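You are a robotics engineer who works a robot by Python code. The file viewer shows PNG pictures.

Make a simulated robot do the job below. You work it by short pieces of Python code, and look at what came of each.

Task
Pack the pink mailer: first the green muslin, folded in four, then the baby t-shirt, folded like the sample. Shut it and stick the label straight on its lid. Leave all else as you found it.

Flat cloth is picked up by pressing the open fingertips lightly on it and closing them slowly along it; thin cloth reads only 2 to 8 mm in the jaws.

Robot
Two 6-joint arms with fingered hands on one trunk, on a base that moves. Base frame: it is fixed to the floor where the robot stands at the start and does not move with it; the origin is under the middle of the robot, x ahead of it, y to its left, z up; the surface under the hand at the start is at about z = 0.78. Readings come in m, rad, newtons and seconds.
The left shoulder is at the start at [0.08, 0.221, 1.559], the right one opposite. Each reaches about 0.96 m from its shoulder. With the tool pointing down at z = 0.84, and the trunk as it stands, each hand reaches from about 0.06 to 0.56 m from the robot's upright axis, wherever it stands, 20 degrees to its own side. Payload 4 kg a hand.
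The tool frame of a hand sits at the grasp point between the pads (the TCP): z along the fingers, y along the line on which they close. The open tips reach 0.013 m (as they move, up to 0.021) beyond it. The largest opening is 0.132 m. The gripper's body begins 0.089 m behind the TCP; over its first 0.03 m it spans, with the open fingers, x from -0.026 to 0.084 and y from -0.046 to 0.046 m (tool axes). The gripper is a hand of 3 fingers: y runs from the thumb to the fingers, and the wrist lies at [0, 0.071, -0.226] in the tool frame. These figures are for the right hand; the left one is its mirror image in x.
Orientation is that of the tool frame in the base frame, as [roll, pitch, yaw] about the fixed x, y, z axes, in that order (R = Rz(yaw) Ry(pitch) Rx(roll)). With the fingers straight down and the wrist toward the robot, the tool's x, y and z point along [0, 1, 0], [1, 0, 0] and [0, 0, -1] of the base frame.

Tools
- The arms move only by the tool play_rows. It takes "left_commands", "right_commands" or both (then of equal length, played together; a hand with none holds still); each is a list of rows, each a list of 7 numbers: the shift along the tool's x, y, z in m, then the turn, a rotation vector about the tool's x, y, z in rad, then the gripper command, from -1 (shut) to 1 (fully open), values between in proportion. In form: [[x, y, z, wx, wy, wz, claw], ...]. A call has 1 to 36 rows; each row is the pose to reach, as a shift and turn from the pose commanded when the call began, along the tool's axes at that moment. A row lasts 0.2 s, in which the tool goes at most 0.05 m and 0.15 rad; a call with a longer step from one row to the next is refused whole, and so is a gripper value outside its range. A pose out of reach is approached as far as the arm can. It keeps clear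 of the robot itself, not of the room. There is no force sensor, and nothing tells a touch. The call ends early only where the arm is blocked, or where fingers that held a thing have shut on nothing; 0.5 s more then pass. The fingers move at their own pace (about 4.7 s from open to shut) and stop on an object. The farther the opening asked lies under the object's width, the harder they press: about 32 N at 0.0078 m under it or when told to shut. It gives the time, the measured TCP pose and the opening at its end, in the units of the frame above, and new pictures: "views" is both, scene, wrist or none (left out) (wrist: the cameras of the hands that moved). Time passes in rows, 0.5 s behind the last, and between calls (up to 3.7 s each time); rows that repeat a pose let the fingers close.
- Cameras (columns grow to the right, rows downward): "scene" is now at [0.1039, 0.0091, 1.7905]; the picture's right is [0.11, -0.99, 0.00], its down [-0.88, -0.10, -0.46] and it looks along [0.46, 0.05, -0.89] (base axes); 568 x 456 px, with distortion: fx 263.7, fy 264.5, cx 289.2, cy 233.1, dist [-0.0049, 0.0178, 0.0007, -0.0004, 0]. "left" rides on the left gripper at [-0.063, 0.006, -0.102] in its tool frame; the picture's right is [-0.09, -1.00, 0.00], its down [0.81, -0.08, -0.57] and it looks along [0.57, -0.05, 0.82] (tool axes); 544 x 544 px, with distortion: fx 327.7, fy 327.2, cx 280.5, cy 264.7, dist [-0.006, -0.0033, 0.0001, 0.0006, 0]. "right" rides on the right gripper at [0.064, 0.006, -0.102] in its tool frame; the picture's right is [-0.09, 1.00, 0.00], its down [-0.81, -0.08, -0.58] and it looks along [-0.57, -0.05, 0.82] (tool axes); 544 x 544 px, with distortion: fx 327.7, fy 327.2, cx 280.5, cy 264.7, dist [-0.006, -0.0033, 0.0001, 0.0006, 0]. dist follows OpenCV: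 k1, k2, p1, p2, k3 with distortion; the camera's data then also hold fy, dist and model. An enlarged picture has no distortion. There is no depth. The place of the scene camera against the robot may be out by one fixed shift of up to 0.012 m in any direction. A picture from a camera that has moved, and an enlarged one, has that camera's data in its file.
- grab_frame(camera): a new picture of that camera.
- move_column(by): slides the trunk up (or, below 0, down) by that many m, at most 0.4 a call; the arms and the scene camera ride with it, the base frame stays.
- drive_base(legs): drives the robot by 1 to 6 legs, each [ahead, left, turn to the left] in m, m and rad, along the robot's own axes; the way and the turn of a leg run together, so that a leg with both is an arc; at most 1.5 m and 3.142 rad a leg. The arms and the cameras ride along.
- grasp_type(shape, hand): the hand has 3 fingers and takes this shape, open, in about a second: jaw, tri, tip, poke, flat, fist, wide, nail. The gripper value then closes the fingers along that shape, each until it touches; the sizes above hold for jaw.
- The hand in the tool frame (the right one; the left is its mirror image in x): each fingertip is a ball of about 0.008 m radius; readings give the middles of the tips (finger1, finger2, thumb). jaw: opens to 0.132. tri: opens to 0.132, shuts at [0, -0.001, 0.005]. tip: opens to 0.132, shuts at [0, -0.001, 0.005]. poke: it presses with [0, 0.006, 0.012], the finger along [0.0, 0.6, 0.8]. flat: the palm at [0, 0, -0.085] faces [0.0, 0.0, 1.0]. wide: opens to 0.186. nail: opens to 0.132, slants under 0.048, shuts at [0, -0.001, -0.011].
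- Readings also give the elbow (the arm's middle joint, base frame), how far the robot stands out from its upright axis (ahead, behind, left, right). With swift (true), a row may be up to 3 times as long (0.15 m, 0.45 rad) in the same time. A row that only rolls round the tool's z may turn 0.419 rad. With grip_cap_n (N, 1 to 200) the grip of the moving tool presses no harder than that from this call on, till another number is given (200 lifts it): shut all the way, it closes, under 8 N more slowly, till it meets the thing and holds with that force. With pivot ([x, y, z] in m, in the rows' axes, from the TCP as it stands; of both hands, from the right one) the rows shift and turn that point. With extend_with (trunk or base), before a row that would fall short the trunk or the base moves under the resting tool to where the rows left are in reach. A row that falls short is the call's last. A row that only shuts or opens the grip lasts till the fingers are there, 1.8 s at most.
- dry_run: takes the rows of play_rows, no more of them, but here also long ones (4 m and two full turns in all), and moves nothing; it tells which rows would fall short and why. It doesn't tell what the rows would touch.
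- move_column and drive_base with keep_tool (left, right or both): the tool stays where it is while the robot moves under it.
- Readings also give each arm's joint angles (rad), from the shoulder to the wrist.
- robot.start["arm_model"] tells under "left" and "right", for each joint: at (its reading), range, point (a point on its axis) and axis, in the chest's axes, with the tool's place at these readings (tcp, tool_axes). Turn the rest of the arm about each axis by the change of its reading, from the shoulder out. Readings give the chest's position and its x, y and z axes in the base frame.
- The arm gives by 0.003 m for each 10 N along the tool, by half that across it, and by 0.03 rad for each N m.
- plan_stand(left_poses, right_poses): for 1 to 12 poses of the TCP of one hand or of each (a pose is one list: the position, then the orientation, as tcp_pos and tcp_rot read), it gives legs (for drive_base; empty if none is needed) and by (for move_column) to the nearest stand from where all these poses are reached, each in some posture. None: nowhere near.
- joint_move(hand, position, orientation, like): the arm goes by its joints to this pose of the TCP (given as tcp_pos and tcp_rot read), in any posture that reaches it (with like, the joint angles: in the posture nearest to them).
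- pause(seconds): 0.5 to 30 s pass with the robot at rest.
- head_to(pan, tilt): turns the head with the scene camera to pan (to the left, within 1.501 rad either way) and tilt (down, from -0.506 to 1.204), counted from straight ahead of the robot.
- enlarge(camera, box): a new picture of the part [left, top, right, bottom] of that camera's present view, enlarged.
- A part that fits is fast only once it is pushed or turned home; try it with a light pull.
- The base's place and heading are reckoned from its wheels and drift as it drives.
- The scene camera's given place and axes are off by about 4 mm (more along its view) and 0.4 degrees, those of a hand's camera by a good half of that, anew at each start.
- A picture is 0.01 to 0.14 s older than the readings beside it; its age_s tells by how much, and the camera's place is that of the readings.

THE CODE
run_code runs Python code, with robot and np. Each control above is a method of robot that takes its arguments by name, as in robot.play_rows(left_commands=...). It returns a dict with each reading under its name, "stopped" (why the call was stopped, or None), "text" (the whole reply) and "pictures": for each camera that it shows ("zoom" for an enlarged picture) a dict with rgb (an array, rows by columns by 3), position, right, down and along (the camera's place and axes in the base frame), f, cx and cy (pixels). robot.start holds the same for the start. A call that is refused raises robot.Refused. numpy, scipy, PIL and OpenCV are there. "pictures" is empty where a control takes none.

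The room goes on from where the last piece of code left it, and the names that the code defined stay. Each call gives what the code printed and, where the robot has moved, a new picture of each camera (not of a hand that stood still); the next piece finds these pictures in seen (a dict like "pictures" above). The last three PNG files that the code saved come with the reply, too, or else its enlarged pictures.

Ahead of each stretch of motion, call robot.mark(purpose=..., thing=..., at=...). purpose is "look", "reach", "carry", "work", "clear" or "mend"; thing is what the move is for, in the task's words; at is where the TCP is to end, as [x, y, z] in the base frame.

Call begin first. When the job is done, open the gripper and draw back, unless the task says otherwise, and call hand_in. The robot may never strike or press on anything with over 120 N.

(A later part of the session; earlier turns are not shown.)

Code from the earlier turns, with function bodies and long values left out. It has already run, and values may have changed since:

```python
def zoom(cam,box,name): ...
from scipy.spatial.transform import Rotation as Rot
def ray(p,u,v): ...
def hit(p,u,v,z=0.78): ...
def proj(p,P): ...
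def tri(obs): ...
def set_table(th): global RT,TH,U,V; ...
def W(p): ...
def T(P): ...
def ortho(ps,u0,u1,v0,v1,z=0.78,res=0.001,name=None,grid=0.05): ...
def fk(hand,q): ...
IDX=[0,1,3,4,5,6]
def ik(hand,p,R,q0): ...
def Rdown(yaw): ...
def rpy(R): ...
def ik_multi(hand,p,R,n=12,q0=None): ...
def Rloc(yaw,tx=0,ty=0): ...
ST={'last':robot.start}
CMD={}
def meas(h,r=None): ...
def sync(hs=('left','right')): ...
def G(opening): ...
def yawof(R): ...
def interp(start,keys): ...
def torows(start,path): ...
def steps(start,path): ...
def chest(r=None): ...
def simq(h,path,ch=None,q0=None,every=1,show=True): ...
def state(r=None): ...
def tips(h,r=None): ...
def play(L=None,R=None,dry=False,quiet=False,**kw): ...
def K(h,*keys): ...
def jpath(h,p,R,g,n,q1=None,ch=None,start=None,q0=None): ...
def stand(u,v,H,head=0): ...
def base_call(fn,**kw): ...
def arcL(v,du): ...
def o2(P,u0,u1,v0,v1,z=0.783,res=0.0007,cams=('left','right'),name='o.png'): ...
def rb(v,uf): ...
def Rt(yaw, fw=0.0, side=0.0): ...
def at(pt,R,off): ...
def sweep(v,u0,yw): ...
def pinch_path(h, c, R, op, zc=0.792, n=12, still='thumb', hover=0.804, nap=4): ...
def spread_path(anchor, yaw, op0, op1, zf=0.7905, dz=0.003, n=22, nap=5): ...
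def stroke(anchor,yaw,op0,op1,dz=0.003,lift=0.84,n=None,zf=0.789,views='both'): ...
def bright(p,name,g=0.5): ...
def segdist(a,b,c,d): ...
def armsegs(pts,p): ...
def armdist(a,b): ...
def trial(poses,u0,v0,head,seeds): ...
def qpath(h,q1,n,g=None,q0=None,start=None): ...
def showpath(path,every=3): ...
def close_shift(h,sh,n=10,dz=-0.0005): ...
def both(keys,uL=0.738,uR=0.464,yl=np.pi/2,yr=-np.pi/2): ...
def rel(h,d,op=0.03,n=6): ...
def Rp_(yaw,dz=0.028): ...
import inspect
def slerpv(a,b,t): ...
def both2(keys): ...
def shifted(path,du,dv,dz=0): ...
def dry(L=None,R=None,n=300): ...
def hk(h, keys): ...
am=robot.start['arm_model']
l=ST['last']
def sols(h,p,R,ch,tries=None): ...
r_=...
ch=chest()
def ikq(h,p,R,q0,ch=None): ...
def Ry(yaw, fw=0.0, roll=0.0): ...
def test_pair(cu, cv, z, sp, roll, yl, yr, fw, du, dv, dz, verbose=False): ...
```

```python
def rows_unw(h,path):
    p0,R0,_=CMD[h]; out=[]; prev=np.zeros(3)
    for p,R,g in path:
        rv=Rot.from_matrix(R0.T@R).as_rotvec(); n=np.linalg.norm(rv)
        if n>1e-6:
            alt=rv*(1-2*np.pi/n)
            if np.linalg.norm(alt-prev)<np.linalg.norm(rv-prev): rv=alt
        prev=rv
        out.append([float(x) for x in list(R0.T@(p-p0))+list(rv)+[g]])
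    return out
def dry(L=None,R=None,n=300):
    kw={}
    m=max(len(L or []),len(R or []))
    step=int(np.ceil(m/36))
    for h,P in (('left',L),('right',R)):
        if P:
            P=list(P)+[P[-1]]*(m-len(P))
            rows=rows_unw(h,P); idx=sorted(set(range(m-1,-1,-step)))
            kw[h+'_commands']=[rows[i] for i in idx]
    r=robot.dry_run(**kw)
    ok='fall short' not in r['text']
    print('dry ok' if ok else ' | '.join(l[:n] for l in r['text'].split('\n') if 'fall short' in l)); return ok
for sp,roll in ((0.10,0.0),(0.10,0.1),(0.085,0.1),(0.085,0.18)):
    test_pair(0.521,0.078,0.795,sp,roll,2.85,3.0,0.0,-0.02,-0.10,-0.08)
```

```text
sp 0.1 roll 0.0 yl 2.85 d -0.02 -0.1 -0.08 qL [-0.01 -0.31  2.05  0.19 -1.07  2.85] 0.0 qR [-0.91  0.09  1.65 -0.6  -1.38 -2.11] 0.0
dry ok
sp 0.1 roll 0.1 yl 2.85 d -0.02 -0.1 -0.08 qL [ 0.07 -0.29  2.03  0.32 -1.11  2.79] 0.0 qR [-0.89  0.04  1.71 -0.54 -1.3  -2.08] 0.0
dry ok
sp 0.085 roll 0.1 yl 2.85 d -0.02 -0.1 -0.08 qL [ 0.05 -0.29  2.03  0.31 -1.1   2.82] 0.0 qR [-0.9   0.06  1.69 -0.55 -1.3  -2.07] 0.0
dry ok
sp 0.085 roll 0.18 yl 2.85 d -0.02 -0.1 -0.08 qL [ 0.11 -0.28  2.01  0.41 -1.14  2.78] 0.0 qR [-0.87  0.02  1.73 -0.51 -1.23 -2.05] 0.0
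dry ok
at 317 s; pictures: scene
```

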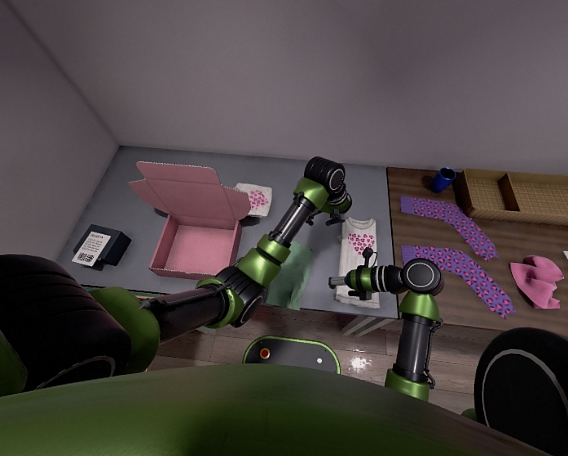

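```python
def chk(bu,bv,H,poses,head=-0.027):
    ch=stand(bu,bv,H,head)
    ql=[0,0,0,1.9,0.2,-0.9,2.7]; qr=[-0.8,0,0,1.7,-0.5,-1.2,-2.0]
    for (cu,cv,z,yaw,tw,fw,sp,roll) in poses:
        ax=np.array([np.sin(np.pi-yaw),np.cos(np.pi-yaw),0]); c=np.array([cu,cv,z])
        ql,el=ikq('left',W(c+ax*sp/2),Ry(yaw-tw,fw,-roll),ql,ch); qr,er=ikq('right',W(c-ax*sp/2),Ry(yaw,fw,roll),qr,ch)
        print((cu,cv,z,fw),'L',np.round(ql[IDX],2),round(el,3),'R',np.round(qr[IDX],2),round(er,3))
for H in (1.448,1.37):
    print('H',H,'pinch'); chk(0.11,-0.085,H,[(0.521,0.078,0.795,3.0,0.08,0,0.085,0.04),(0.521,0.078,0.99,3.0,0.08,0.3,0.085,0.04)])
    print('box'); chk(0.11,0.19,H,[(0.64,0.395,0.92,3.14,0.08,0.4,0.085,0.04),(0.545,0.395,0.83,3.14,0.08,0.4,0.085,0.04),(0.53,0.395,0.86,3.14,0.08,0.6,0.1,0.04),(0.645,0.395,1.06,3.14,0.08,0.6,0.1,0.04)])
for sp,roll in ((0.085,0.0),(0.08,0.04)):
    test_pair(0.521,0.078,0.795,sp,roll,2.92,3.0,0.0,-0.02,-0.125,-0.08)
```

```text
H 1.448 pinch
(0.521, 0.078, 0.795, 0) L [ 0.07 -0.29  1.8   0.27 -0.85  2.79] 0.0 R [-0.95  0.16  1.34 -0.64 -1.16 -1.91] 0.0
(0.521, 0.078, 0.99, 0.3) L [ 0.15 -0.44  2.39  0.38 -1.02  2.77] 0.0 R [-1.08  0.11  1.88 -0.88 -1.49 -2.1 ] 0.0
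box
(0.64, 0.395, 0.92, 0.4) L [ 0.2  -0.22  1.97  0.39 -0.71  2.75] 0.0 R [-0.92  0.28  1.4  -0.91 -1.01 -2.02] 0.0
(0.545, 0.395, 0.83, 0.4) L [ 0.28 -0.45  1.88  0.75 -0.48  2.32] 0.0 R [-1.09  0.16  1.31 -1.08 -1.04 -1.69] 0.0
(0.53, 0.395, 0.86, 0.6) L [ 0.41 -0.55  1.93  1.35 -0.49  1.71] 0.0 R [-1.18  0.08  1.39 -1.31 -1.12 -1.56] 0.0
(0.645, 0.395, 1.06, 0.6) L [ 0.25 -0.22  2.29  0.44 -0.84  2.78] 0.0 R [-0.95  0.27  1.73 -0.99 -1.12 -2.2 ] 0.0
H 1.37 pinch
(0.521, 0.078, 0.795, 0) L [ 0.07 -0.31  2.04  0.23 -1.07  2.85] 0.0 R [-0.95  0.14  1.58 -0.59 -1.35 -2.05] 0.0
(0.521, 0.078, 0.99, 0.3) L [ 0.15 -0.33  2.56  0.33 -1.29  2.88] 0.0 R [-1.08  0.2   2.02 -0.88 -1.63 -2.27] 0.0
box
(0.64, 0.395, 0.92, 0.4) L [ 0.2  -0.17  2.17  0.32 -0.94  2.86] 0.0 R [-0.92  0.31  1.59 -0.82 -1.16 -2.2 ] 0.0
(0.545, 0.395, 0.83, 0.4) L [ 0.28 -0.47  2.13  0.55 -0.66  2.56] 0.0 R [-1.09  0.14  1.56 -0.98 -1.16 -1.92] 0.0
(0.53, 0.395, 0.86, 0.6) L [ 0.41 -0.59  2.18  1.01 -0.57  2.1 ] 0.0 R [-1.18  0.06  1.64 -1.21 -1.19 -1.8 ] 0.0
(0.645, 0.395, 1.06, 0.6) L [ 0.25 -0.09  2.43  0.37 -1.09  2.91] 0.0 R [-0.95  0.36  1.85 -0.92 -1.24 -2.39] 0.0
sp 0.085 roll 0.0 yl 2.92 d -0.02 -0.125 -0.08 qL [ 0.04 -0.31  2.05  0.17 -1.06  2.88] 0.0 qR [-0.96  0.17  1.56 -0.61 -1.39 -2.06] 0.0
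dry ok
sp 0.08 roll 0.04 yl 2.92 d -0.02 -0.125 -0.08 qL [ 0.07 -0.31  2.05  0.22 -1.08  2.86] 0.0 qR [-0.95  0.15  1.58 -0.59 -1.36 -2.05] 0.0
dry ok
at 317 s; pictures: scene
```

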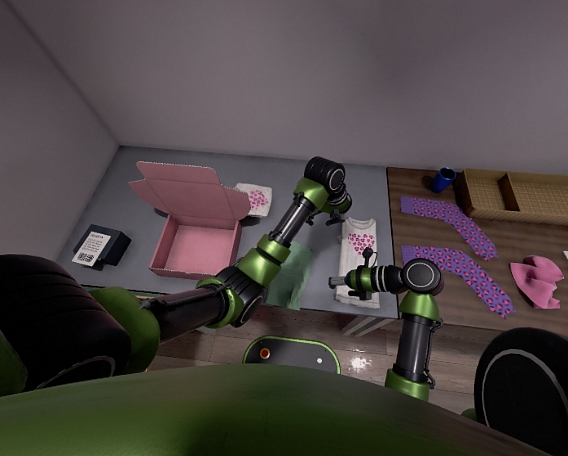

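```python
for sp,roll,fw in ((0.085,0.0,0),(0.075,0.0,0),(0.065,0.0,0),(0.05,0.0,0),(0.08,0.04,0.0),(0.08,0.04,0.4)):
    test_pair(0.521,0.078,0.795,sp,roll,2.92,3.0,fw,-0.02,-0.125,0.0)
```

```text
sp 0.085 roll 0.0 yl 2.92 d -0.02 -0.125 0.0 qL [ 0.04 -0.3   1.81  0.2  -0.84  2.82] 0.0 qR [-0.96  0.18  1.31 -0.65 -1.19 -1.91] 0.0
dry ok
sp 0.075 roll 0.0 yl 2.92 d -0.02 -0.125 0.0 qL [ 0.02 -0.3   1.81  0.19 -0.83  2.85] 0.0 qR [-0.96  0.19  1.29 -0.65 -1.19 -1.91] 0.0
left hand would fall short: row 11, 12 (row 11: the arm would meet the other arm; short by 0.004 m and 0.0 rad; another posture of the arm reaches the last pose; with extend_with the robot looks for a place from which the rows are in reach)
sp 0.065 roll 0.0 yl 2.92 d -0.02 -0.125 0.0 qL [ 0.   -0.3   1.81  0.17 -0.83  2.87] 0.0 qR [-0.97  0.21  1.27 -0.66 -1.19 -1.9 ] 0.0
right hand would fall short: row 11, 12 (row 11: the arm would meet the other arm; short by 0.013 m and 0.0 rad; the last pose is in reach with the trunk moved by 0.05 m; with extend_with the robot looks for a place from which the rows are in reach)
sp 0.05 roll 0.0 yl 2.92 d -0.02 -0.125 0.0 qL [-0.02 -0.31  1.81  0.15 -0.82  2.91] 0.0 qR [-0.98  0.23  1.24 -0.66 -1.19 -1.89] 0.0
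right hand would fall short: row 11 (row 11: the arm would meet the other arm; short by 0.011 m and 0.0 rad; the last pose is in reach with the trunk moved by 0.05 m; with extend_with the robot looks for a place from which the rows are in reach)
sp 0.08 roll 0.04 yl 2.92 d -0.02 -0.125 0.0 qL [ 0.06 -0.3   1.81  0.26 -0.85  2.79] 0.0 qR [-0.95  0.17  1.33 -0.64 -1.16 -1.9 ] 0.0
dry ok
sp 0.08 roll 0.04 yl 2.92 d -0.02 -0.125 0.0 qL [ 0.18 -0.46  1.79  0.97 -0.44  2.07] 0.0 qR [-1.13  0.1   1.27 -1.14 -1.16 -1.51] 0.0
left hand would fall short: row 5, 6, 7, 8, 9, 10, 11, 12 (row 5: the arm would meet the robot's body; short by 0.029 m and 0.157 rad; another posture of the arm reaches the last pose; with extend_with the robot looks for a place from which the rows are in reach)
at 317 s; pictures: scene
```

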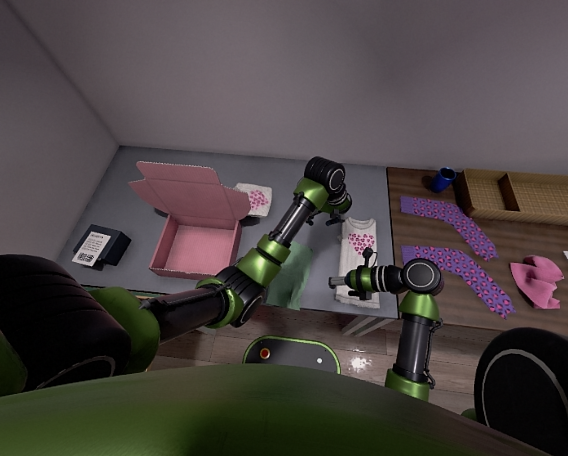

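```python
def pair(cu,cv,z,yaw,tw,fw,sp,roll):
    ax=np.array([np.sin(np.pi-yaw),np.cos(np.pi-yaw),0]); c=np.array([cu,cv,z])
    return (W(c+ax*sp/2),Ry(yaw-tw,fw,-roll)),(W(c-ax*sp/2),Ry(yaw,fw,roll))
def emu(bu,bv,poses,dz=0.0):
    b=T(np.array(list(ST['last']['robot x, y, heading'][:2])+[0]))
    du,dv=bu-b[0],bv-b[1]
    (pl,RL),(pr,RR)=pair(0.58,0.2,0.9,3.0,0.08,0.1,0.2,0.04)
    ql,_=ikq('left',pl,RL,[0,0,0,1.8,0,-0.8,2.7]); qr,_=ikq('right',pr,RR,[-0.7,0,0,1.7,-0.5,-1.0,-2.0])
    L=qpath('left',ql,5,-1); R=qpath('right',qr,10,-1); L=L+[L[-1]]*5
    for p in poses:
        a,b_=pair(p[0]-du,p[1]-dv,p[2]-dz,*p[3:])
        L.append(a+(-1,)); R.append(b_+(-1,))
        ql,el=ikq('left',*a,ql); qr,er=ikq('right',*b_,qr)
        print('   ',p[:3],p[5],'L',np.round(ql[IDX],2),round(el,3),'R',np.round(qr[IDX],2),round(er,3))
    print('base',bu,bv,end=' '); return dry(L,R)
bp=[(0.645,0.395,1.06,3.14,0.08,0.5,0.1,0.04),(0.64,0.395,0.92,3.14,0.08,0.4,0.083,0.04),(0.545,0.395,0.83,3.14,0.08,0.4,0.083,0.04),(0.53,0.395,0.86,3.14,0.08,0.6,0.1,0.04),(0.50,0.395,0.92,3.14,0.08,0.5,0.1,0.04)]
for bu,bv in ((0.05,0.19),(0.05,0.22),(0.02,0.2)): emu(bu,bv,bp)
mp=[(0.521,0.078,0.86,3.0,0.08,0,0.083,0.04),(0.521,0.078,0.795,3.0,0.08,0,0.083,0.04),(0.53,0.078,0.99,3.0,0.08,0.2,0.083,0.04)]
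for bu,bv in ((0.05,-0.085),(0.05,-0.06)): emu(bu,bv,mp)
```

```text
(0.645, 0.395, 1.06) 0.5 L [ 0.21 -0.01  2.14  0.34 -0.98  2.88] 0.0 R [-0.85  0.41  1.58 -0.83 -1.1  -2.29] 0.0
    (0.64, 0.395, 0.92) 0.4 L [ 0.18 -0.07  1.83  0.37 -0.71  2.78] 0.0 R [-0.84  0.4   1.22 -0.91 -0.92 -2.02] 0.0
    (0.545, 0.395, 0.83) 0.4 L [ 0.23 -0.3   1.78  0.64 -0.49  2.45] 0.0 R [-0.99  0.26  1.17 -1.08 -0.94 -1.71] 0.0
    (0.53, 0.395, 0.86) 0.6 L [ 0.33 -0.41  1.85  1.21 -0.42  1.89] 0.0 R [-1.07  0.16  1.29 -1.32 -1.   -1.57] 0.0
    (0.5, 0.395, 0.92) 0.5 L [ 0.34 -0.48  2.12  0.74 -0.61  2.37] 0.0 R [-1.1   0.12  1.58 -1.09 -1.13 -1.87] 0.0
base 0.05 0.19 left hand would fall short: row 14, 15 (row 14: the arm would meet the robot's body; short by 0.008 m and 0.052 rad; the last pose is in reach with the trunk moved by -0.15 m; with extend_with the robot looks for a place from which the rows are in reach)
    (0.645, 0.395, 1.06) 0.5 L [ 0.12 -0.02  2.15  0.24 -0.96  2.96] 0.0 R [-0.8   0.35  1.67 -0.79 -1.09 -2.35] 0.0
    (0.64, 0.395, 0.92) 0.4 L [ 0.09 -0.08  1.84  0.25 -0.69  2.9 ] 0.0 R [-0.8   0.34  1.32 -0.86 -0.91 -2.09] 0.0
    (0.545, 0.395, 0.83) 0.4 L [ 0.12 -0.32  1.79  0.45 -0.42  2.67] 0.0 R [-0.95  0.18  1.27 -1.06 -0.91 -1.76] 0.0
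    (0.53, 0.395, 0.86) 0.6 L [ 0.19 -0.43  1.86  1.09 -0.3   2.03] 0.0 R [-1.03  0.09  1.38 -1.31 -0.97 -1.6 ] 0.0
    (0.5, 0.395, 0.92) 0.5 L [ 0.19 -0.5   2.13  0.56 -0.51  2.58] 0.0 R [-1.06  0.05  1.66 -1.07 -1.1  -1.9 ] 0.0
base 0.05 0.22 dry ok
    (0.645, 0.395, 1.06) 0.5 L [ 0.17  0.06  2.06  0.29 -0.96  2.91] 0.0 R [-0.79  0.44  1.53 -0.8  -1.05 -2.32] 0.0
    (0.64, 0.395, 0.92) 0.4 L [ 0.14  0.01  1.75  0.32 -0.69  2.83] 0.0 R [-0.79  0.45  1.15 -0.89 -0.86 -2.04] 0.0
    (0.545, 0.395, 0.83) 0.4 L [ 0.18 -0.23  1.72  0.54 -0.47  2.57] 0.0 R [-0.92  0.29  1.13 -1.08 -0.87 -1.74] 0.0
    (0.53, 0.395, 0.86) 0.6 L [ 0.25 -0.35  1.8   1.1  -0.36  2.02] 0.0 R [-1.    0.18  1.26 -1.32 -0.93 -1.58] 0.0
    (0.5, 0.395, 0.92) 0.5 L [ 0.26 -0.41  2.07  0.62 -0.58  2.51] 0.0 R [-1.02  0.13  1.55 -1.07 -1.06 -1.9 ] 0.0
base 0.02 0.2 dry ok
    (0.521, 0.078, 0.86) 0 L [ 0.07 -0.16  1.88  0.23 -1.06  2.85] 0.0 R [-0.86  0.25  1.41 -0.57 -1.24 -2.08] 0.0
    (0.521, 0.078, 0.795) 0 L [ 0.07 -0.15  1.68  0.26 -0.87  2.8 ] 0.0 R [-0.86  0.27  1.18 -0.62 -1.08 -1.96] 0.0
    (0.53, 0.078, 0.99) 0.2 L [ 0.11 -0.18  2.23  0.28 -1.19  2.87] 0.0 R [-0.92  0.24  1.74 -0.73 -1.43 -2.2 ] 0.0
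base 0.05 -0.085 dry ok
    (0.521, 0.078, 0.86) 0 L [-0.01 -0.16  1.88  0.17 -1.04  2.94] 0.0 R [-0.82  0.2   1.48 -0.56 -1.24 -2.13] 0.0
    (0.521, 0.078, 0.795) 0 L [-0.01 -0.15  1.68  0.2  -0.85  2.89] 0.0 R [-0.82  0.22  1.26 -0.6  -1.07 -2.01] 0.0
    (0.53, 0.078, 0.99) 0.2 L [ 0.02 -0.19  2.23  0.21 -1.17  2.95] 0.0 R [-0.89  0.19  1.81 -0.71 -1.42 -2.24] 0.0
base 0.05 -0.06 dry ok
at 317 s; pictures: scene
```

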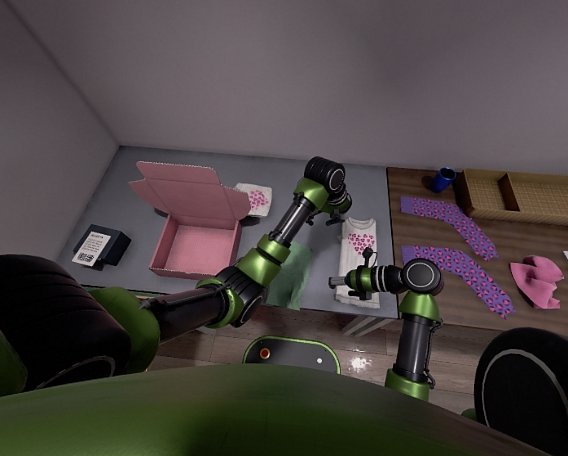

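```python
(pl,RL),(pr,RR)=pair(0.521,0.078,0.87,3.0,0.08,-0.028,0.10,0.02)
robot.mark(purpose='reach',thing='green muslin (second fold)',at=list(pl))
r=base_call(robot.drive_base,legs=[[-0.082,-0.134,0.0]])
sync()
ql,el=ikq('left',pl,RL,[0,0,0,1.8,0,-0.8,2.7]); qr,er=ikq('right',pr,RR,[-0.7,0,0,1.4,-0.5,-1.0,-2.0])
print(ql,el,qr,er)
L=qpath('left',ql,20,G(0.04)); Rr=qpath('right',qr,34,G(0.04))
showpath(L,3); showpath(Rr,3)
dry(L,Rr)
print(steps('left',L) if False else '')
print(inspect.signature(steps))
```

```text
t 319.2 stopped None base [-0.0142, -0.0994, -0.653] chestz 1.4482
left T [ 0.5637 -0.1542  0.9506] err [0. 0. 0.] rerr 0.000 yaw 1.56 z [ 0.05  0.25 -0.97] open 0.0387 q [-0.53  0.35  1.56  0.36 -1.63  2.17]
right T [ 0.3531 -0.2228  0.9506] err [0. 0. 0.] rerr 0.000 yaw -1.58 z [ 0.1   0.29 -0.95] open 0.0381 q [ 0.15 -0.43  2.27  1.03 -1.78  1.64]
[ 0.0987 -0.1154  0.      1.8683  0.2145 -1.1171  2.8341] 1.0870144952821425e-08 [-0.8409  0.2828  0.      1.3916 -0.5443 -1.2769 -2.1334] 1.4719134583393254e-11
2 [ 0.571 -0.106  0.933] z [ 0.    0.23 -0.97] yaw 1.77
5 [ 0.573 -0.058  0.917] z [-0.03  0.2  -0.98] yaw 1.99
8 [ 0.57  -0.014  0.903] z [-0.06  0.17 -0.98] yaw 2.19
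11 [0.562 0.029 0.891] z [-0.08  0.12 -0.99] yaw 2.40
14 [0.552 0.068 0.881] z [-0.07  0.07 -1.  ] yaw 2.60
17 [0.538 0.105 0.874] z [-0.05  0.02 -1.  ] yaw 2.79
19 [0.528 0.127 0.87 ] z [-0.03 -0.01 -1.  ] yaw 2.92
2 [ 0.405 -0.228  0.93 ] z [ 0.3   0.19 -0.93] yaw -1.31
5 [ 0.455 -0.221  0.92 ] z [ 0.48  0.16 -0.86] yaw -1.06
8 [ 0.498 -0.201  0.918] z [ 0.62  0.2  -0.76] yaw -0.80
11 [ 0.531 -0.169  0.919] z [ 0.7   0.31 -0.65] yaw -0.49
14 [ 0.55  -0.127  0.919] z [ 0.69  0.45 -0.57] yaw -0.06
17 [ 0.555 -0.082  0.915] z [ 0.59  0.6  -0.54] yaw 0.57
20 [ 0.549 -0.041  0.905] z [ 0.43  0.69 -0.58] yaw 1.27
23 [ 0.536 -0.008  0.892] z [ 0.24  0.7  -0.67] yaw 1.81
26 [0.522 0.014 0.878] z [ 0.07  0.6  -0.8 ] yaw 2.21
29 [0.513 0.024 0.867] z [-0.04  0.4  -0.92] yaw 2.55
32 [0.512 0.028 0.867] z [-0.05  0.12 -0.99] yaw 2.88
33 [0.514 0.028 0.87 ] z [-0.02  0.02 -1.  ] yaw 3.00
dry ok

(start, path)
at 319 s; pictures: scene, right, left
```

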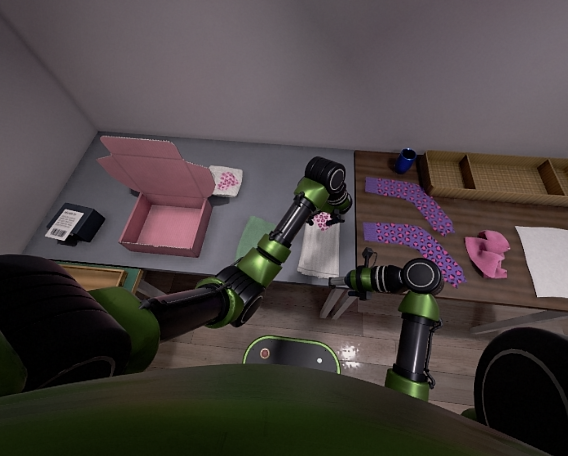

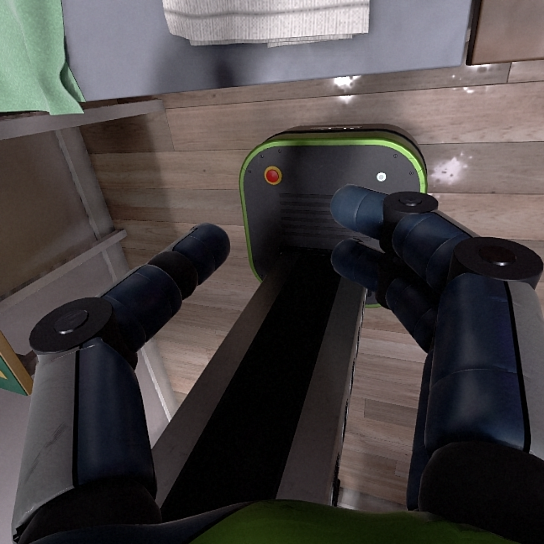

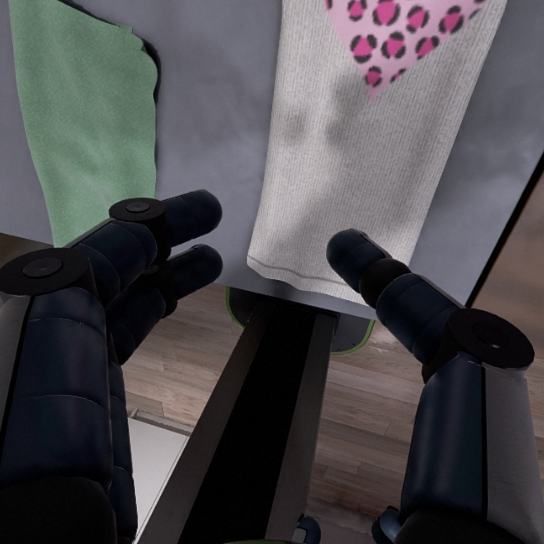

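```python
sync()
L=qpath('left',ql,20,G(0.04)); Rr=qpath('right',qr,32,G(0.04)); L=L+[L[-1]]*12
print(steps(CMD['right'],Rr))
r=play(L[:16],Rr[:16],quiet=True)
r=play(L[16:],Rr[16:],views='both')
print(tips('left'),tips('right'))
o2(r['pictures'],0.38,0.70,-0.04,0.2,res=0.0006)
```

```text
(np.float64(0.020545220238030838), 0.16513282367281643)
Traceback (most recent call last):
  File "code143", line 4, in <module>
    r=play(L[:16],Rr[:16],quiet=True)
  File "code7", line 58, in play
    r=robot.play_rows(**args,**kw);ST['last']=r
Refused: row 15 steps farther than a row can; nothing moved
at 319 s; pictures: scene
```

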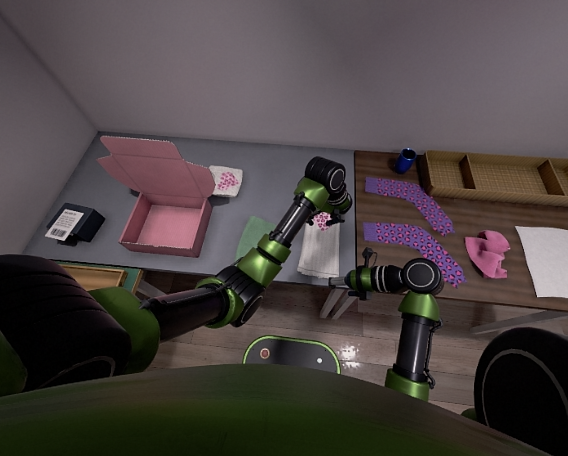

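```python
sync()
L=qpath('left',ql,24,G(0.04)); Rr=qpath('right',qr,38,G(0.04)); L=L+[L[-1]]*14
print(steps(CMD['right'],Rr))
r=play(L[:19],Rr[:19],quiet=True)
r=play(L[19:],Rr[19:],views='both')
print(tips('left'),tips('right'))
o2(r['pictures'],0.38,0.70,-0.04,0.2,res=0.0006)
```

```text
(np.float64(0.017348953676064986), 0.13907825259171874)
t 328.6 stopped None base [-0.0141, -0.0993, -0.653] chestz 1.4482
left T [0.5286 0.1288 0.869 ] err [ 0.0005  0.0013 -0.001 ] rerr 0.003 yaw 2.92 z [-0.03 -0.01 -1.  ] open 0.0387 q [ 0.09 -0.12  1.88  0.21 -1.12  2.84]
right T [0.515  0.0299 0.8698] err [ 0.001   0.0015 -0.0002] rerr 0.005 yaw 3.00 z [-0.02  0.02 -1.  ] open 0.0381 q [-0.84  0.27  1.41 -0.55 -1.28 -2.13]
[[0.5036 0.1468 0.865 ]
 [0.4982 0.1231 0.8653]
 [0.5568 0.1221 0.8644]] [[0.4856 0.0222 0.8655]
 [0.4889 0.0461 0.8657]
 [0.543  0.0257 0.8641]]
at 329 s; pictures: scene, right, left, o.png
```

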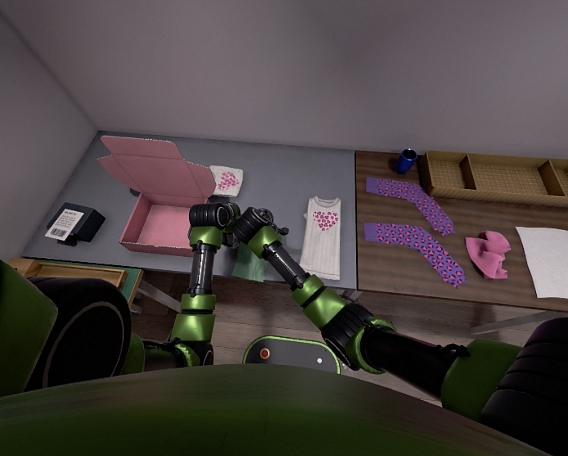

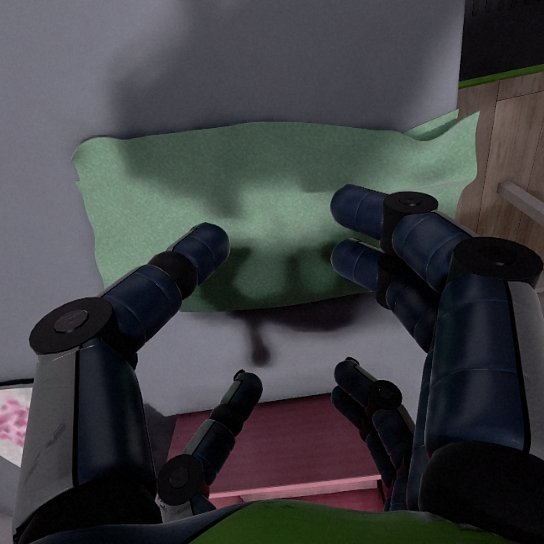

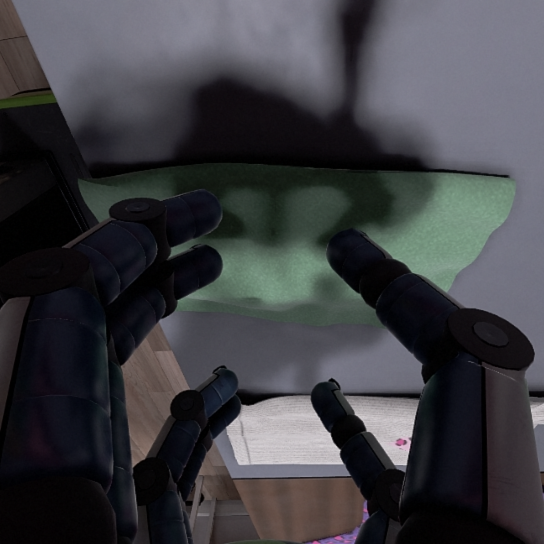

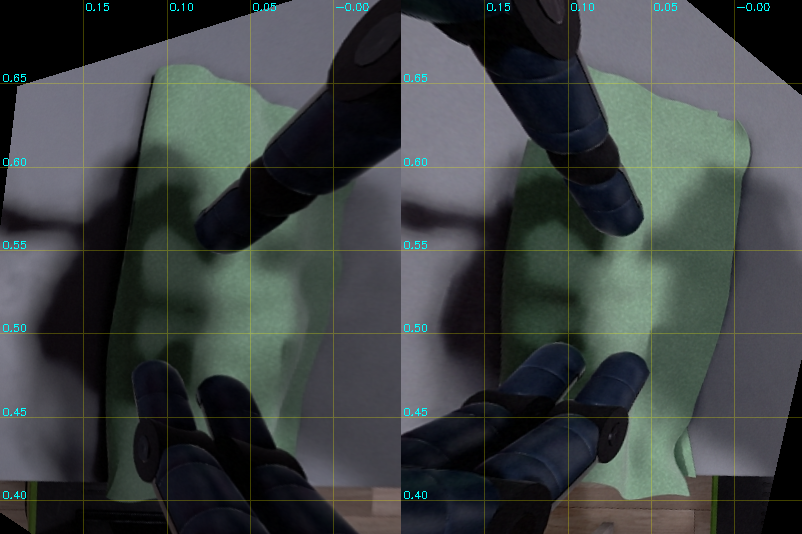

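```python
def pk(keys):
    # keys: (cu,cv,z,yaw,tw,fw,sp,roll,grip,n)
    a=[];b=[]
    for k in keys:
        (pl,RL),(pr,RR)=pair(*k[:8]); a.append((pl,RL,k[8],k[9])); b.append((pr,RR,k[8],k[9]))
    return K('left',*a),K('right',*b)
cu,cv=0.526,0.0735
P=lambda z,fw,g,n,u=cu,v=cv,sp=0.084:(u,v,z,3.0,0.08,fw,sp,0.02,g,n)
L,Rr=pk([P(0.806,-0.028,G(0.041),5),P(0.7935,-0.028,G(0.041),4),P(0.7935,-0.028,G(0.041),1),P(0.793,-0.028,-1,11),P(0.793,-0.028,-1,2)])
if dry(L,Rr):
    r=play(L[:10],Rr[:10],quiet=True); print(tips('left'),tips('right'))
    robot.mark(purpose='work',thing='green muslin (second fold)',at=list(L[-1][0]))
    r=play(L[10:],Rr[10:],views='wrist'); print(tips('left'),tips('right'))
```

```text
dry ok
[[0.5079 0.1343 0.7913]
 [0.5025 0.1106 0.7916]
 [0.5603 0.1107 0.7913]] [[0.4916 0.0255 0.7912]
 [0.4949 0.0494 0.7915]
 [0.5495 0.0292 0.791 ]]
t 334.4 stopped None base [-0.0141, -0.0993, -0.653] chestz 1.4483
left T [0.5323 0.1157 0.7936] err [0.0004 0.0006 0.0006] rerr 0.002 yaw 2.92 z [-0.03 -0.01 -1.  ] open 0.0127 q [ 0.05 -0.11  1.64  0.21 -0.89  2.83]
right T [0.5206 0.0333 0.7933] err [0.0006 0.0014 0.0003] rerr 0.005 yaw 3.00 z [-0.02  0.02 -1.  ] open 0.0109 q [-0.84  0.32  1.12 -0.61 -1.08 -1.99]
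[[0.5266 0.1288 0.7908]
 [0.5212 0.1057 0.7915]
 [0.5397 0.1136 0.7934]] [[0.5127 0.0219 0.7907]
 [0.5132 0.0465 0.7906]
 [0.5248 0.0328 0.7941]]
at 334 s; pictures: scene, right, left
```

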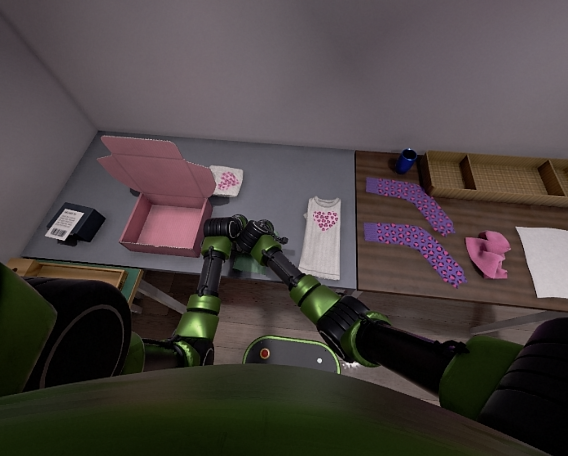

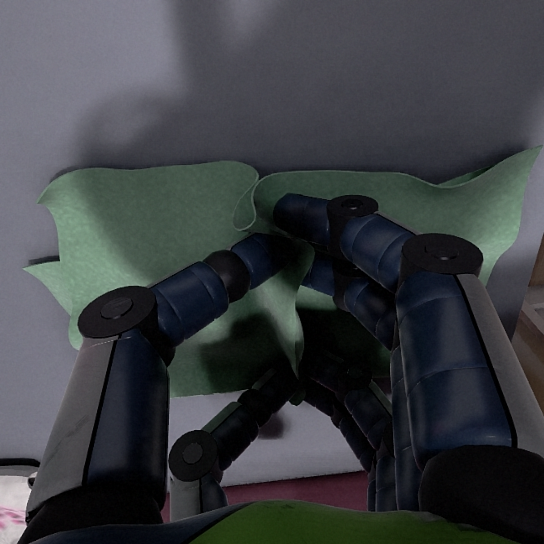

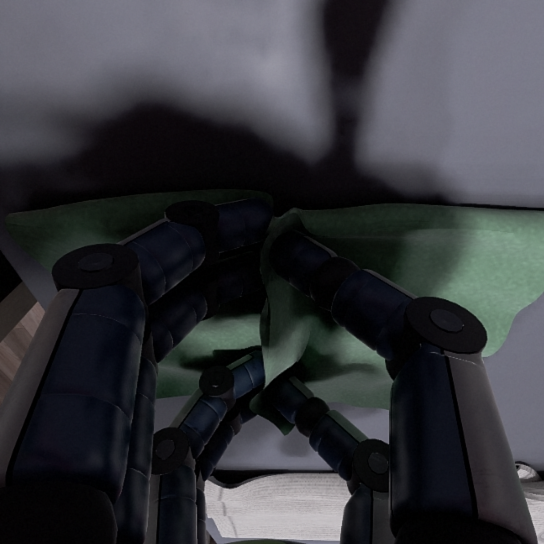

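```python
L,Rr=pk([(cu,cv,0.83,3.0,0.08,0.0,0.085,0.02,-1,4),(cu+0.005,cv,0.90,3.04,0.09,0.05,0.086,0.02,-1,5),(cu+0.02,cv+0.01,0.985,3.10,0.12,0.15,0.086,0.02,-1,6)])
if dry(L,Rr):
    robot.mark(purpose='carry',thing='green muslin',at=list(L[-1][0]))
    r=play(L,Rr,views='both'); print(tips('left'),tips('right'))
    zl=zoom('left',[140,140,420,420],'zl.png'); bright(zl,'zl.png',0.6)
    zr=zoom('right',[140,100,420,380],'zr.png'); bright(zr,'zr.png',0.6)
```

```text
dry ok
t 337.9 stopped None base [-0.0141, -0.0993, -0.653] chestz 1.4482
left T [0.5481 0.1279 0.984 ] err [ 0.0004  0.0015 -0.001 ] rerr 0.003 yaw 2.98 z [ 0.14 -0.05 -0.99] open 0.0112 q [ 0.1  -0.12  2.17  0.2  -1.23  2.94]
right T [0.5444 0.043  0.9849] err [ 0.0002  0.0024 -0.0001] rerr 0.002 yaw 3.10 z [ 0.15  0.01 -0.99] open 0.0102 q [-0.87  0.31  1.66 -0.62 -1.37 -2.33]
[[0.5423 0.1405 0.9797]
 [0.5393 0.1169 0.9802]
 [0.554  0.1273 0.9863]] [[0.5382 0.0308 0.9813]
 [0.5375 0.0553 0.9811]
 [0.5485 0.0429 0.9864]]
at 339 s; pictures: scene, right, left, zl.png, zr.png
```

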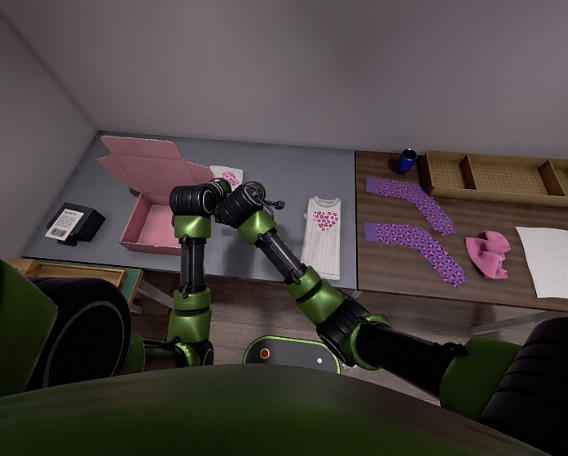

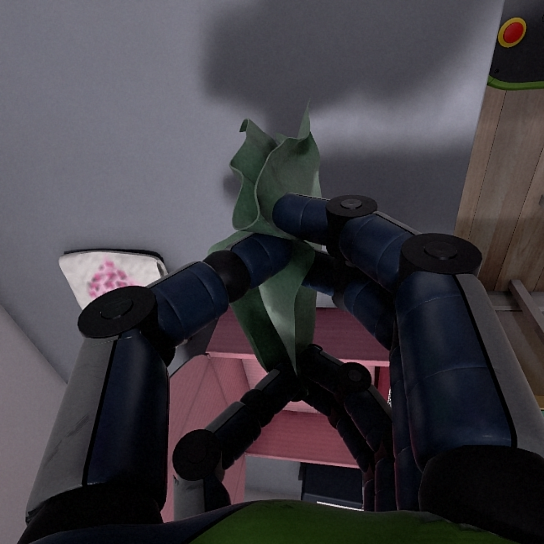

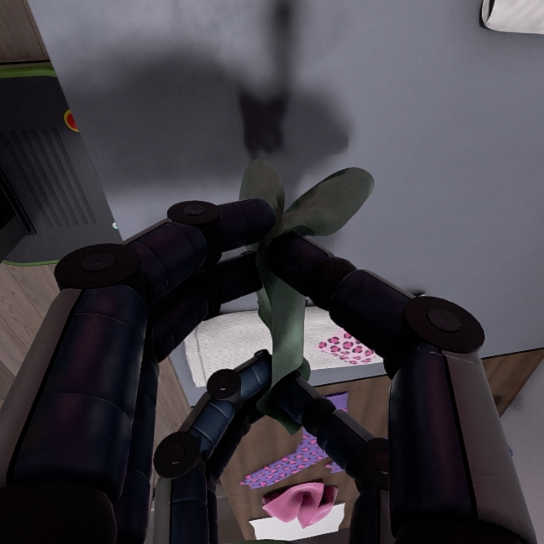

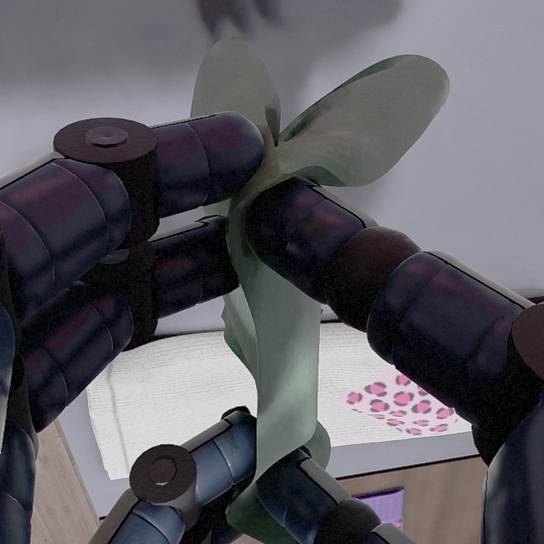

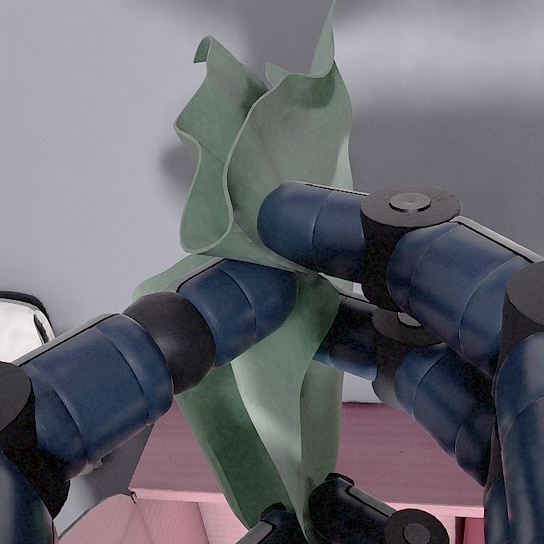

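```python
robot.mark(purpose='carry',thing='green muslin',at=list(W([0.53,0.417,0.985])))
r=base_call(robot.drive_base,legs=[[-0.027,0.292,0.0]])
print(T(np.array(list(r['robot x, y, heading'][:2])+[0])))
```

```text
t 341.3 stopped None base [0.1356, 0.1446, -0.657] chestz 1.4482
left T [0.531  0.4159 0.9841] err [0. 0. 0.] rerr 0.000 yaw 2.98 z [ 0.14 -0.05 -0.99] open 0.0112 q [ 0.1  -0.12  2.17  0.2  -1.23  2.94]
right T [0.5274 0.331  0.9848] err [0. 0. 0.] rerr 0.000 yaw 3.10 z [ 0.15  0.01 -0.99] open 0.0102 q [-0.87  0.31  1.66 -0.62 -1.37 -2.33]
[0.0271 0.1964 0.    ]
at 341 s; pictures: scene, right, left
```

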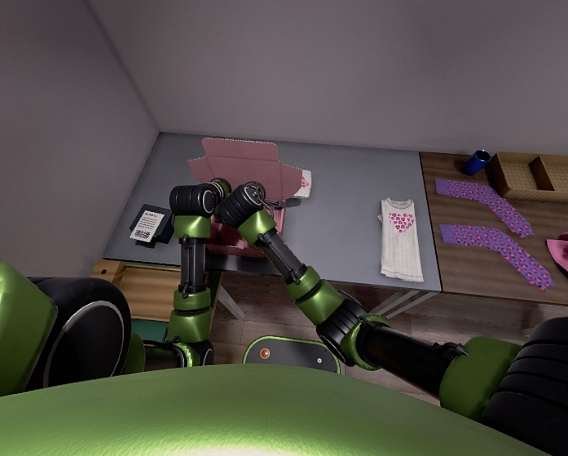

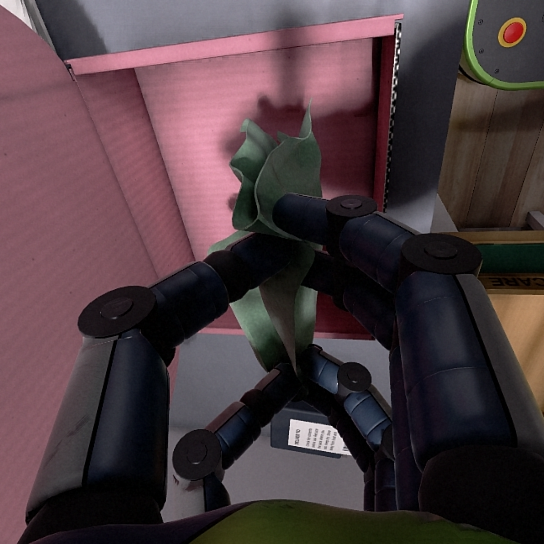

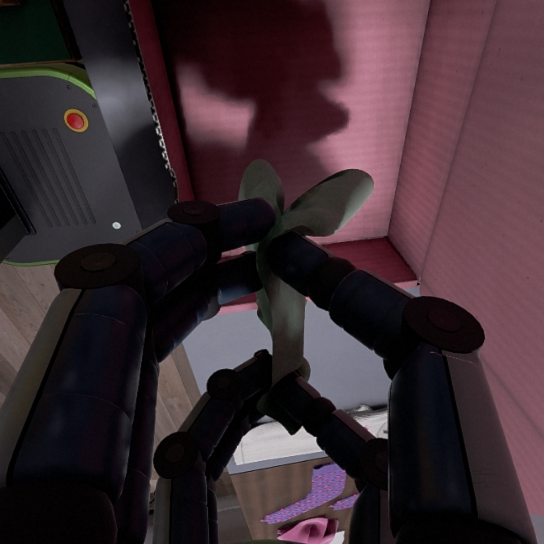

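```python
pl_,pr_=seen['left'],seen['right']
print('far right top', [ (T(P),e) for P,e in [tri([(pr_,70,62),(pl_,419,283)])]])
print('far right floor', T(hit(pr_,135,68,0.7865)), T(hit(pl_,388,237,0.7865)))
for nm,p,u,v in [('fr top',pr_,70,62),('nr top',pr_,401,16),('nr inner',pr_,396,35),('fr inner',pr_,76,74),('near top',pr_,387,190),('left top far',pr_,200,334),('left top near',pr_,372,338),('fr top',pl_,419,283),('hinge',pl_,450,160),('hinge',pl_,493,20),('near top',pl_,130,20),('near top',pl_,178,195)]:
    print(nm,T(hit(p,u,v,0.855)))
for nm,p,u,v in [('floor back',pl_,430,5),('floor back',pl_,400,180),('floor front',pl_,156,20),('floor front',pl_,193,195),('floor front',pr_,373,45),('floor front',pr_,370,195),('floor back',pr_,190,245)]:
    print(nm,T(hit(p,u,v,0.7865)))
# the lid flap's edge
print(T(hit(pr_,20,20,0.87)))
```

```text
far right top [(array([0.675 , 0.2652, 0.8613]), [np.float64(0.000365735142511646), np.float64(0.0003657351425118461)])]
far right floor [0.6753 0.2765 0.7865] [0.6738 0.2718 0.7865]
fr top [0.6803 0.2651 0.855 ]
nr top [0.4726 0.2698 0.855 ]
nr inner [0.4747 0.2781 0.855 ]
fr inner [0.6797 0.2722 0.855 ]
near top [0.4749 0.3705 0.855 ]
left top far [0.6662 0.5285 0.855 ]
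left top near [0.4812 0.5285 0.855 ]
fr top [0.6789 0.2592 0.855 ]
hinge [0.6791 0.3849 0.855 ]
hinge [0.6847 0.472  0.855 ]
near top [0.472  0.4866 0.855 ]
near top [0.4716 0.3843 0.855 ]
floor back [0.6786 0.4811 0.7865]
floor back [0.6771 0.3403 0.7865]
floor front [0.4752 0.4861 0.7865]
floor front [0.4707 0.3524 0.7865]
floor front [0.4819 0.2855 0.7865]
floor front [0.4815 0.4055 0.7865]
floor back [0.6816 0.4543 0.7865]
[0.6896 0.2408 0.87  ]
at 341 s; pictures: none, as the robot has not moved
```

```python
sync()
B=lambda u,z,fw,g,n,v=0.398,sp=0.086,tw=0.14:(u,v,z,np.pi,tw,fw,sp,0.02,g,n)
keys=[B(0.60,0.965,0.4,-1,5,v=0.39),B(0.645,0.925,0.58,-1,5),B(0.648,0.897,0.58,-1,3),B(0.632,0.877,0.58,-1,3),B(0.61,0.855,0.57,-1,3),B(0.588,0.834,0.56,-1,3),B(0.575,0.820,0.55,-1,3)]
L,Rr=pk(keys)
simq('left',L,every=4); simq('right',Rr,every=4)
if dry(L,Rr):
    robot.mark(purpose='carry',thing='green muslin',at=list(L[-1][0]))
    r=play(L,Rr,views='both'); print(tips('left'),tips('right'))
    bright(r['pictures']['left'],'lb.png',0.6); bright(r['pictures']['right'],'rb.png',0.6)
```

```text
l 3 [ 0.15 -0.1   2.03  0.3  -0.92  2.84] err 0.0000 elb [0.11 0.42 1.07] wr [0.44 0.45 1.16]
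l 7 [ 0.18 -0.09  1.86  0.48 -0.64  2.66] err 0.0000 elb [0.12 0.42 1.07] wr [0.46 0.47 1.1 ]
l 11 [ 0.19 -0.06  1.7   0.69 -0.47  2.43] err 0.0000 elb [0.13 0.42 1.07] wr [0.47 0.47 1.06]
l 15 [ 0.2  -0.1   1.65  0.83 -0.41  2.28] err 0.0000 elb [0.11 0.42 1.07] wr [0.45 0.47 1.03]
l 19 [ 0.21 -0.16  1.63  0.97 -0.38  2.12] err 0.0000 elb [0.09 0.41 1.07] wr [0.42 0.47 1.  ]
l 23 [ 0.22 -0.2   1.6   1.09 -0.36  1.98] err 0.0000 elb [0.08 0.41 1.07] wr [0.4  0.47 0.98]
l 24 [ 0.22 -0.2   1.6   1.12 -0.36  1.95] err 0.0000 elb [0.07 0.41 1.07] wr [0.4  0.47 0.98]
r 3 [-0.85  0.34  1.48 -0.78 -1.1  -2.22] err 0.0000 elb [0.21 0.09 1.11] wr [0.44 0.34 1.16]
r 7 [-0.84  0.37  1.28 -1.02 -0.89 -1.99] err 0.0000 elb [0.22 0.1  1.11] wr [0.46 0.35 1.1 ]
r 11 [-0.83  0.42  1.07 -1.24 -0.79 -1.73] err 0.0000 elb [0.23 0.11 1.12] wr [0.46 0.35 1.06]
r 15 [-0.85  0.41  1.   -1.32 -0.79 -1.62] err 0.0000 elb [0.22 0.11 1.12] wr [0.45 0.35 1.03]
r 19 [-0.89  0.37  0.98 -1.36 -0.81 -1.53] err 0.0000 elb [0.21 0.1  1.11] wr [0.42 0.35 1.  ]
r 23 [-0.93  0.35  0.95 -1.39 -0.83 -1.47] err 0.0000 elb [0.2  0.1  1.11] wr [0.4  0.35 0.98]
r 24 [-0.93  0.35  0.94 -1.39 -0.84 -1.45] err 0.0000 elb [0.2  0.1  1.11] wr [0.4  0.35 0.98]
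dry ok
t 347.5 stopped None base [0.1355, 0.1446, -0.657] chestz 1.4482
left T [0.5752 0.4394 0.8203] err [ 0.0002 -0.0016  0.0003] rerr 0.005 yaw 3.00 z [ 0.52 -0.09 -0.85] open 0.0109 q [ 0.22 -0.21  1.6   1.14 -0.36  1.94]
right T [0.5753 0.3548 0.8205] err [ 0.0003 -0.0002  0.0005] rerr 0.005 yaw 3.14 z [ 0.53  0.02 -0.85] open 0.0093 q [-0.94  0.34  0.95 -1.39 -0.84 -1.45]
[[0.5715 0.4516 0.8133]
 [0.5686 0.428  0.814 ]
 [0.5782 0.4383 0.824 ]] [[0.572  0.3428 0.8148]
 [0.57   0.3669 0.8141]
 [0.5784 0.3549 0.8235]]
at 348 s; pictures: scene, right, left, lb.png, rb.png
```

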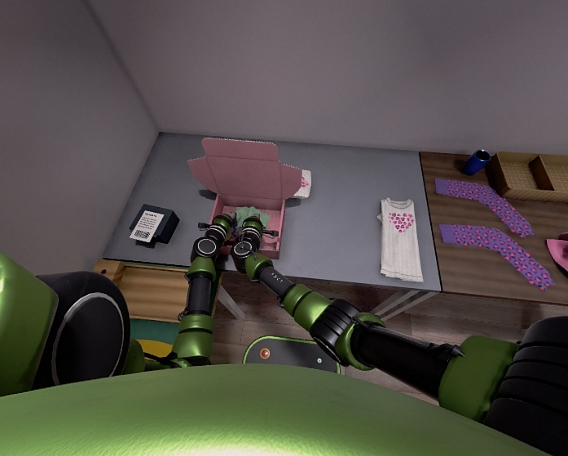

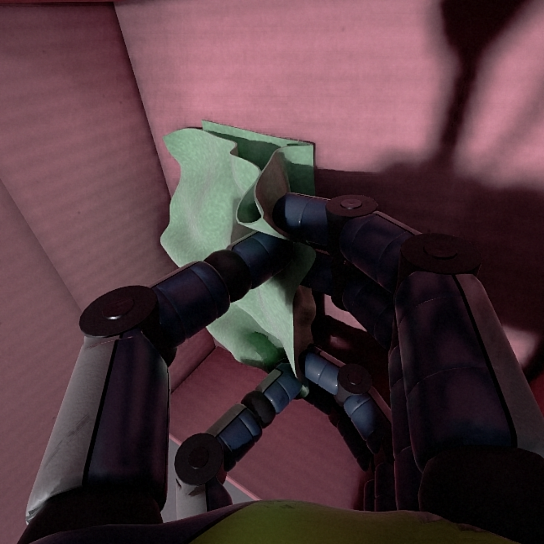

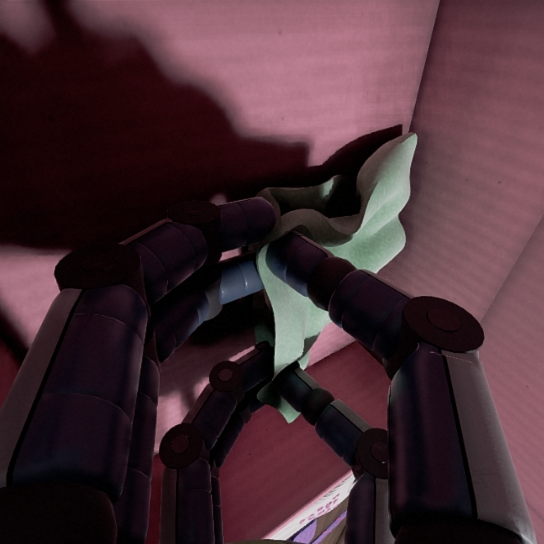

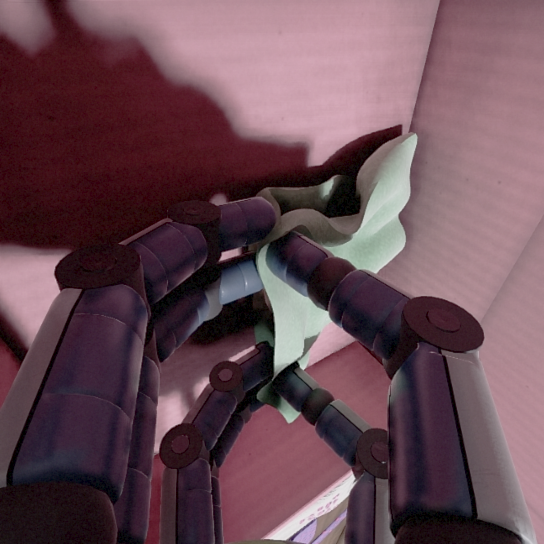

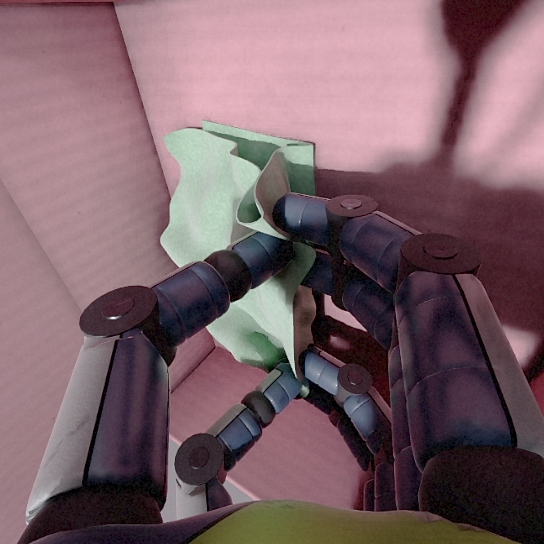

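```python
pl_,pr_=seen['left'],seen['right']
for nm,u,v,z in [('end',203,122,0.789),('bend',313,143,0.79),('far corner',165,133,0.795),('far mid',162,240,0.80),('bend2',315,190,0.79)]:
    print(nm,T(hit(pr_,u,v,z)))
for nm,u,v,z in [('far corner',415,133,0.80),('inner corner',338,178,0.79),('bend',262,188,0.80)]:
    print(nm,T(hit(pl_,u,v,z)))
zr=zoom('right',[140,100,360,320],'zr.png'); bright(zr,'zr.png',0.7)
zl=zoom('left',[220,110,440,330],'zl.png'); bright(zl,'zl.png',0.6)
zs=zoom('scene',[200,185,300,285],'zs.png')
```

```text
end [0.6328 0.3219 0.789 ]
bend [0.577 0.327 0.79 ]
far corner [0.6533 0.3261 0.795 ]
far mid [0.679  0.3901 0.8   ]
bend2 [0.5769 0.3461 0.79  ]
far corner [0.6617 0.4575 0.8   ]
inner corner [0.6251 0.4406 0.79  ]
bend [0.5783 0.4533 0.8   ]
at 348 s; pictures: zr.png, zl.png, zs.png
```

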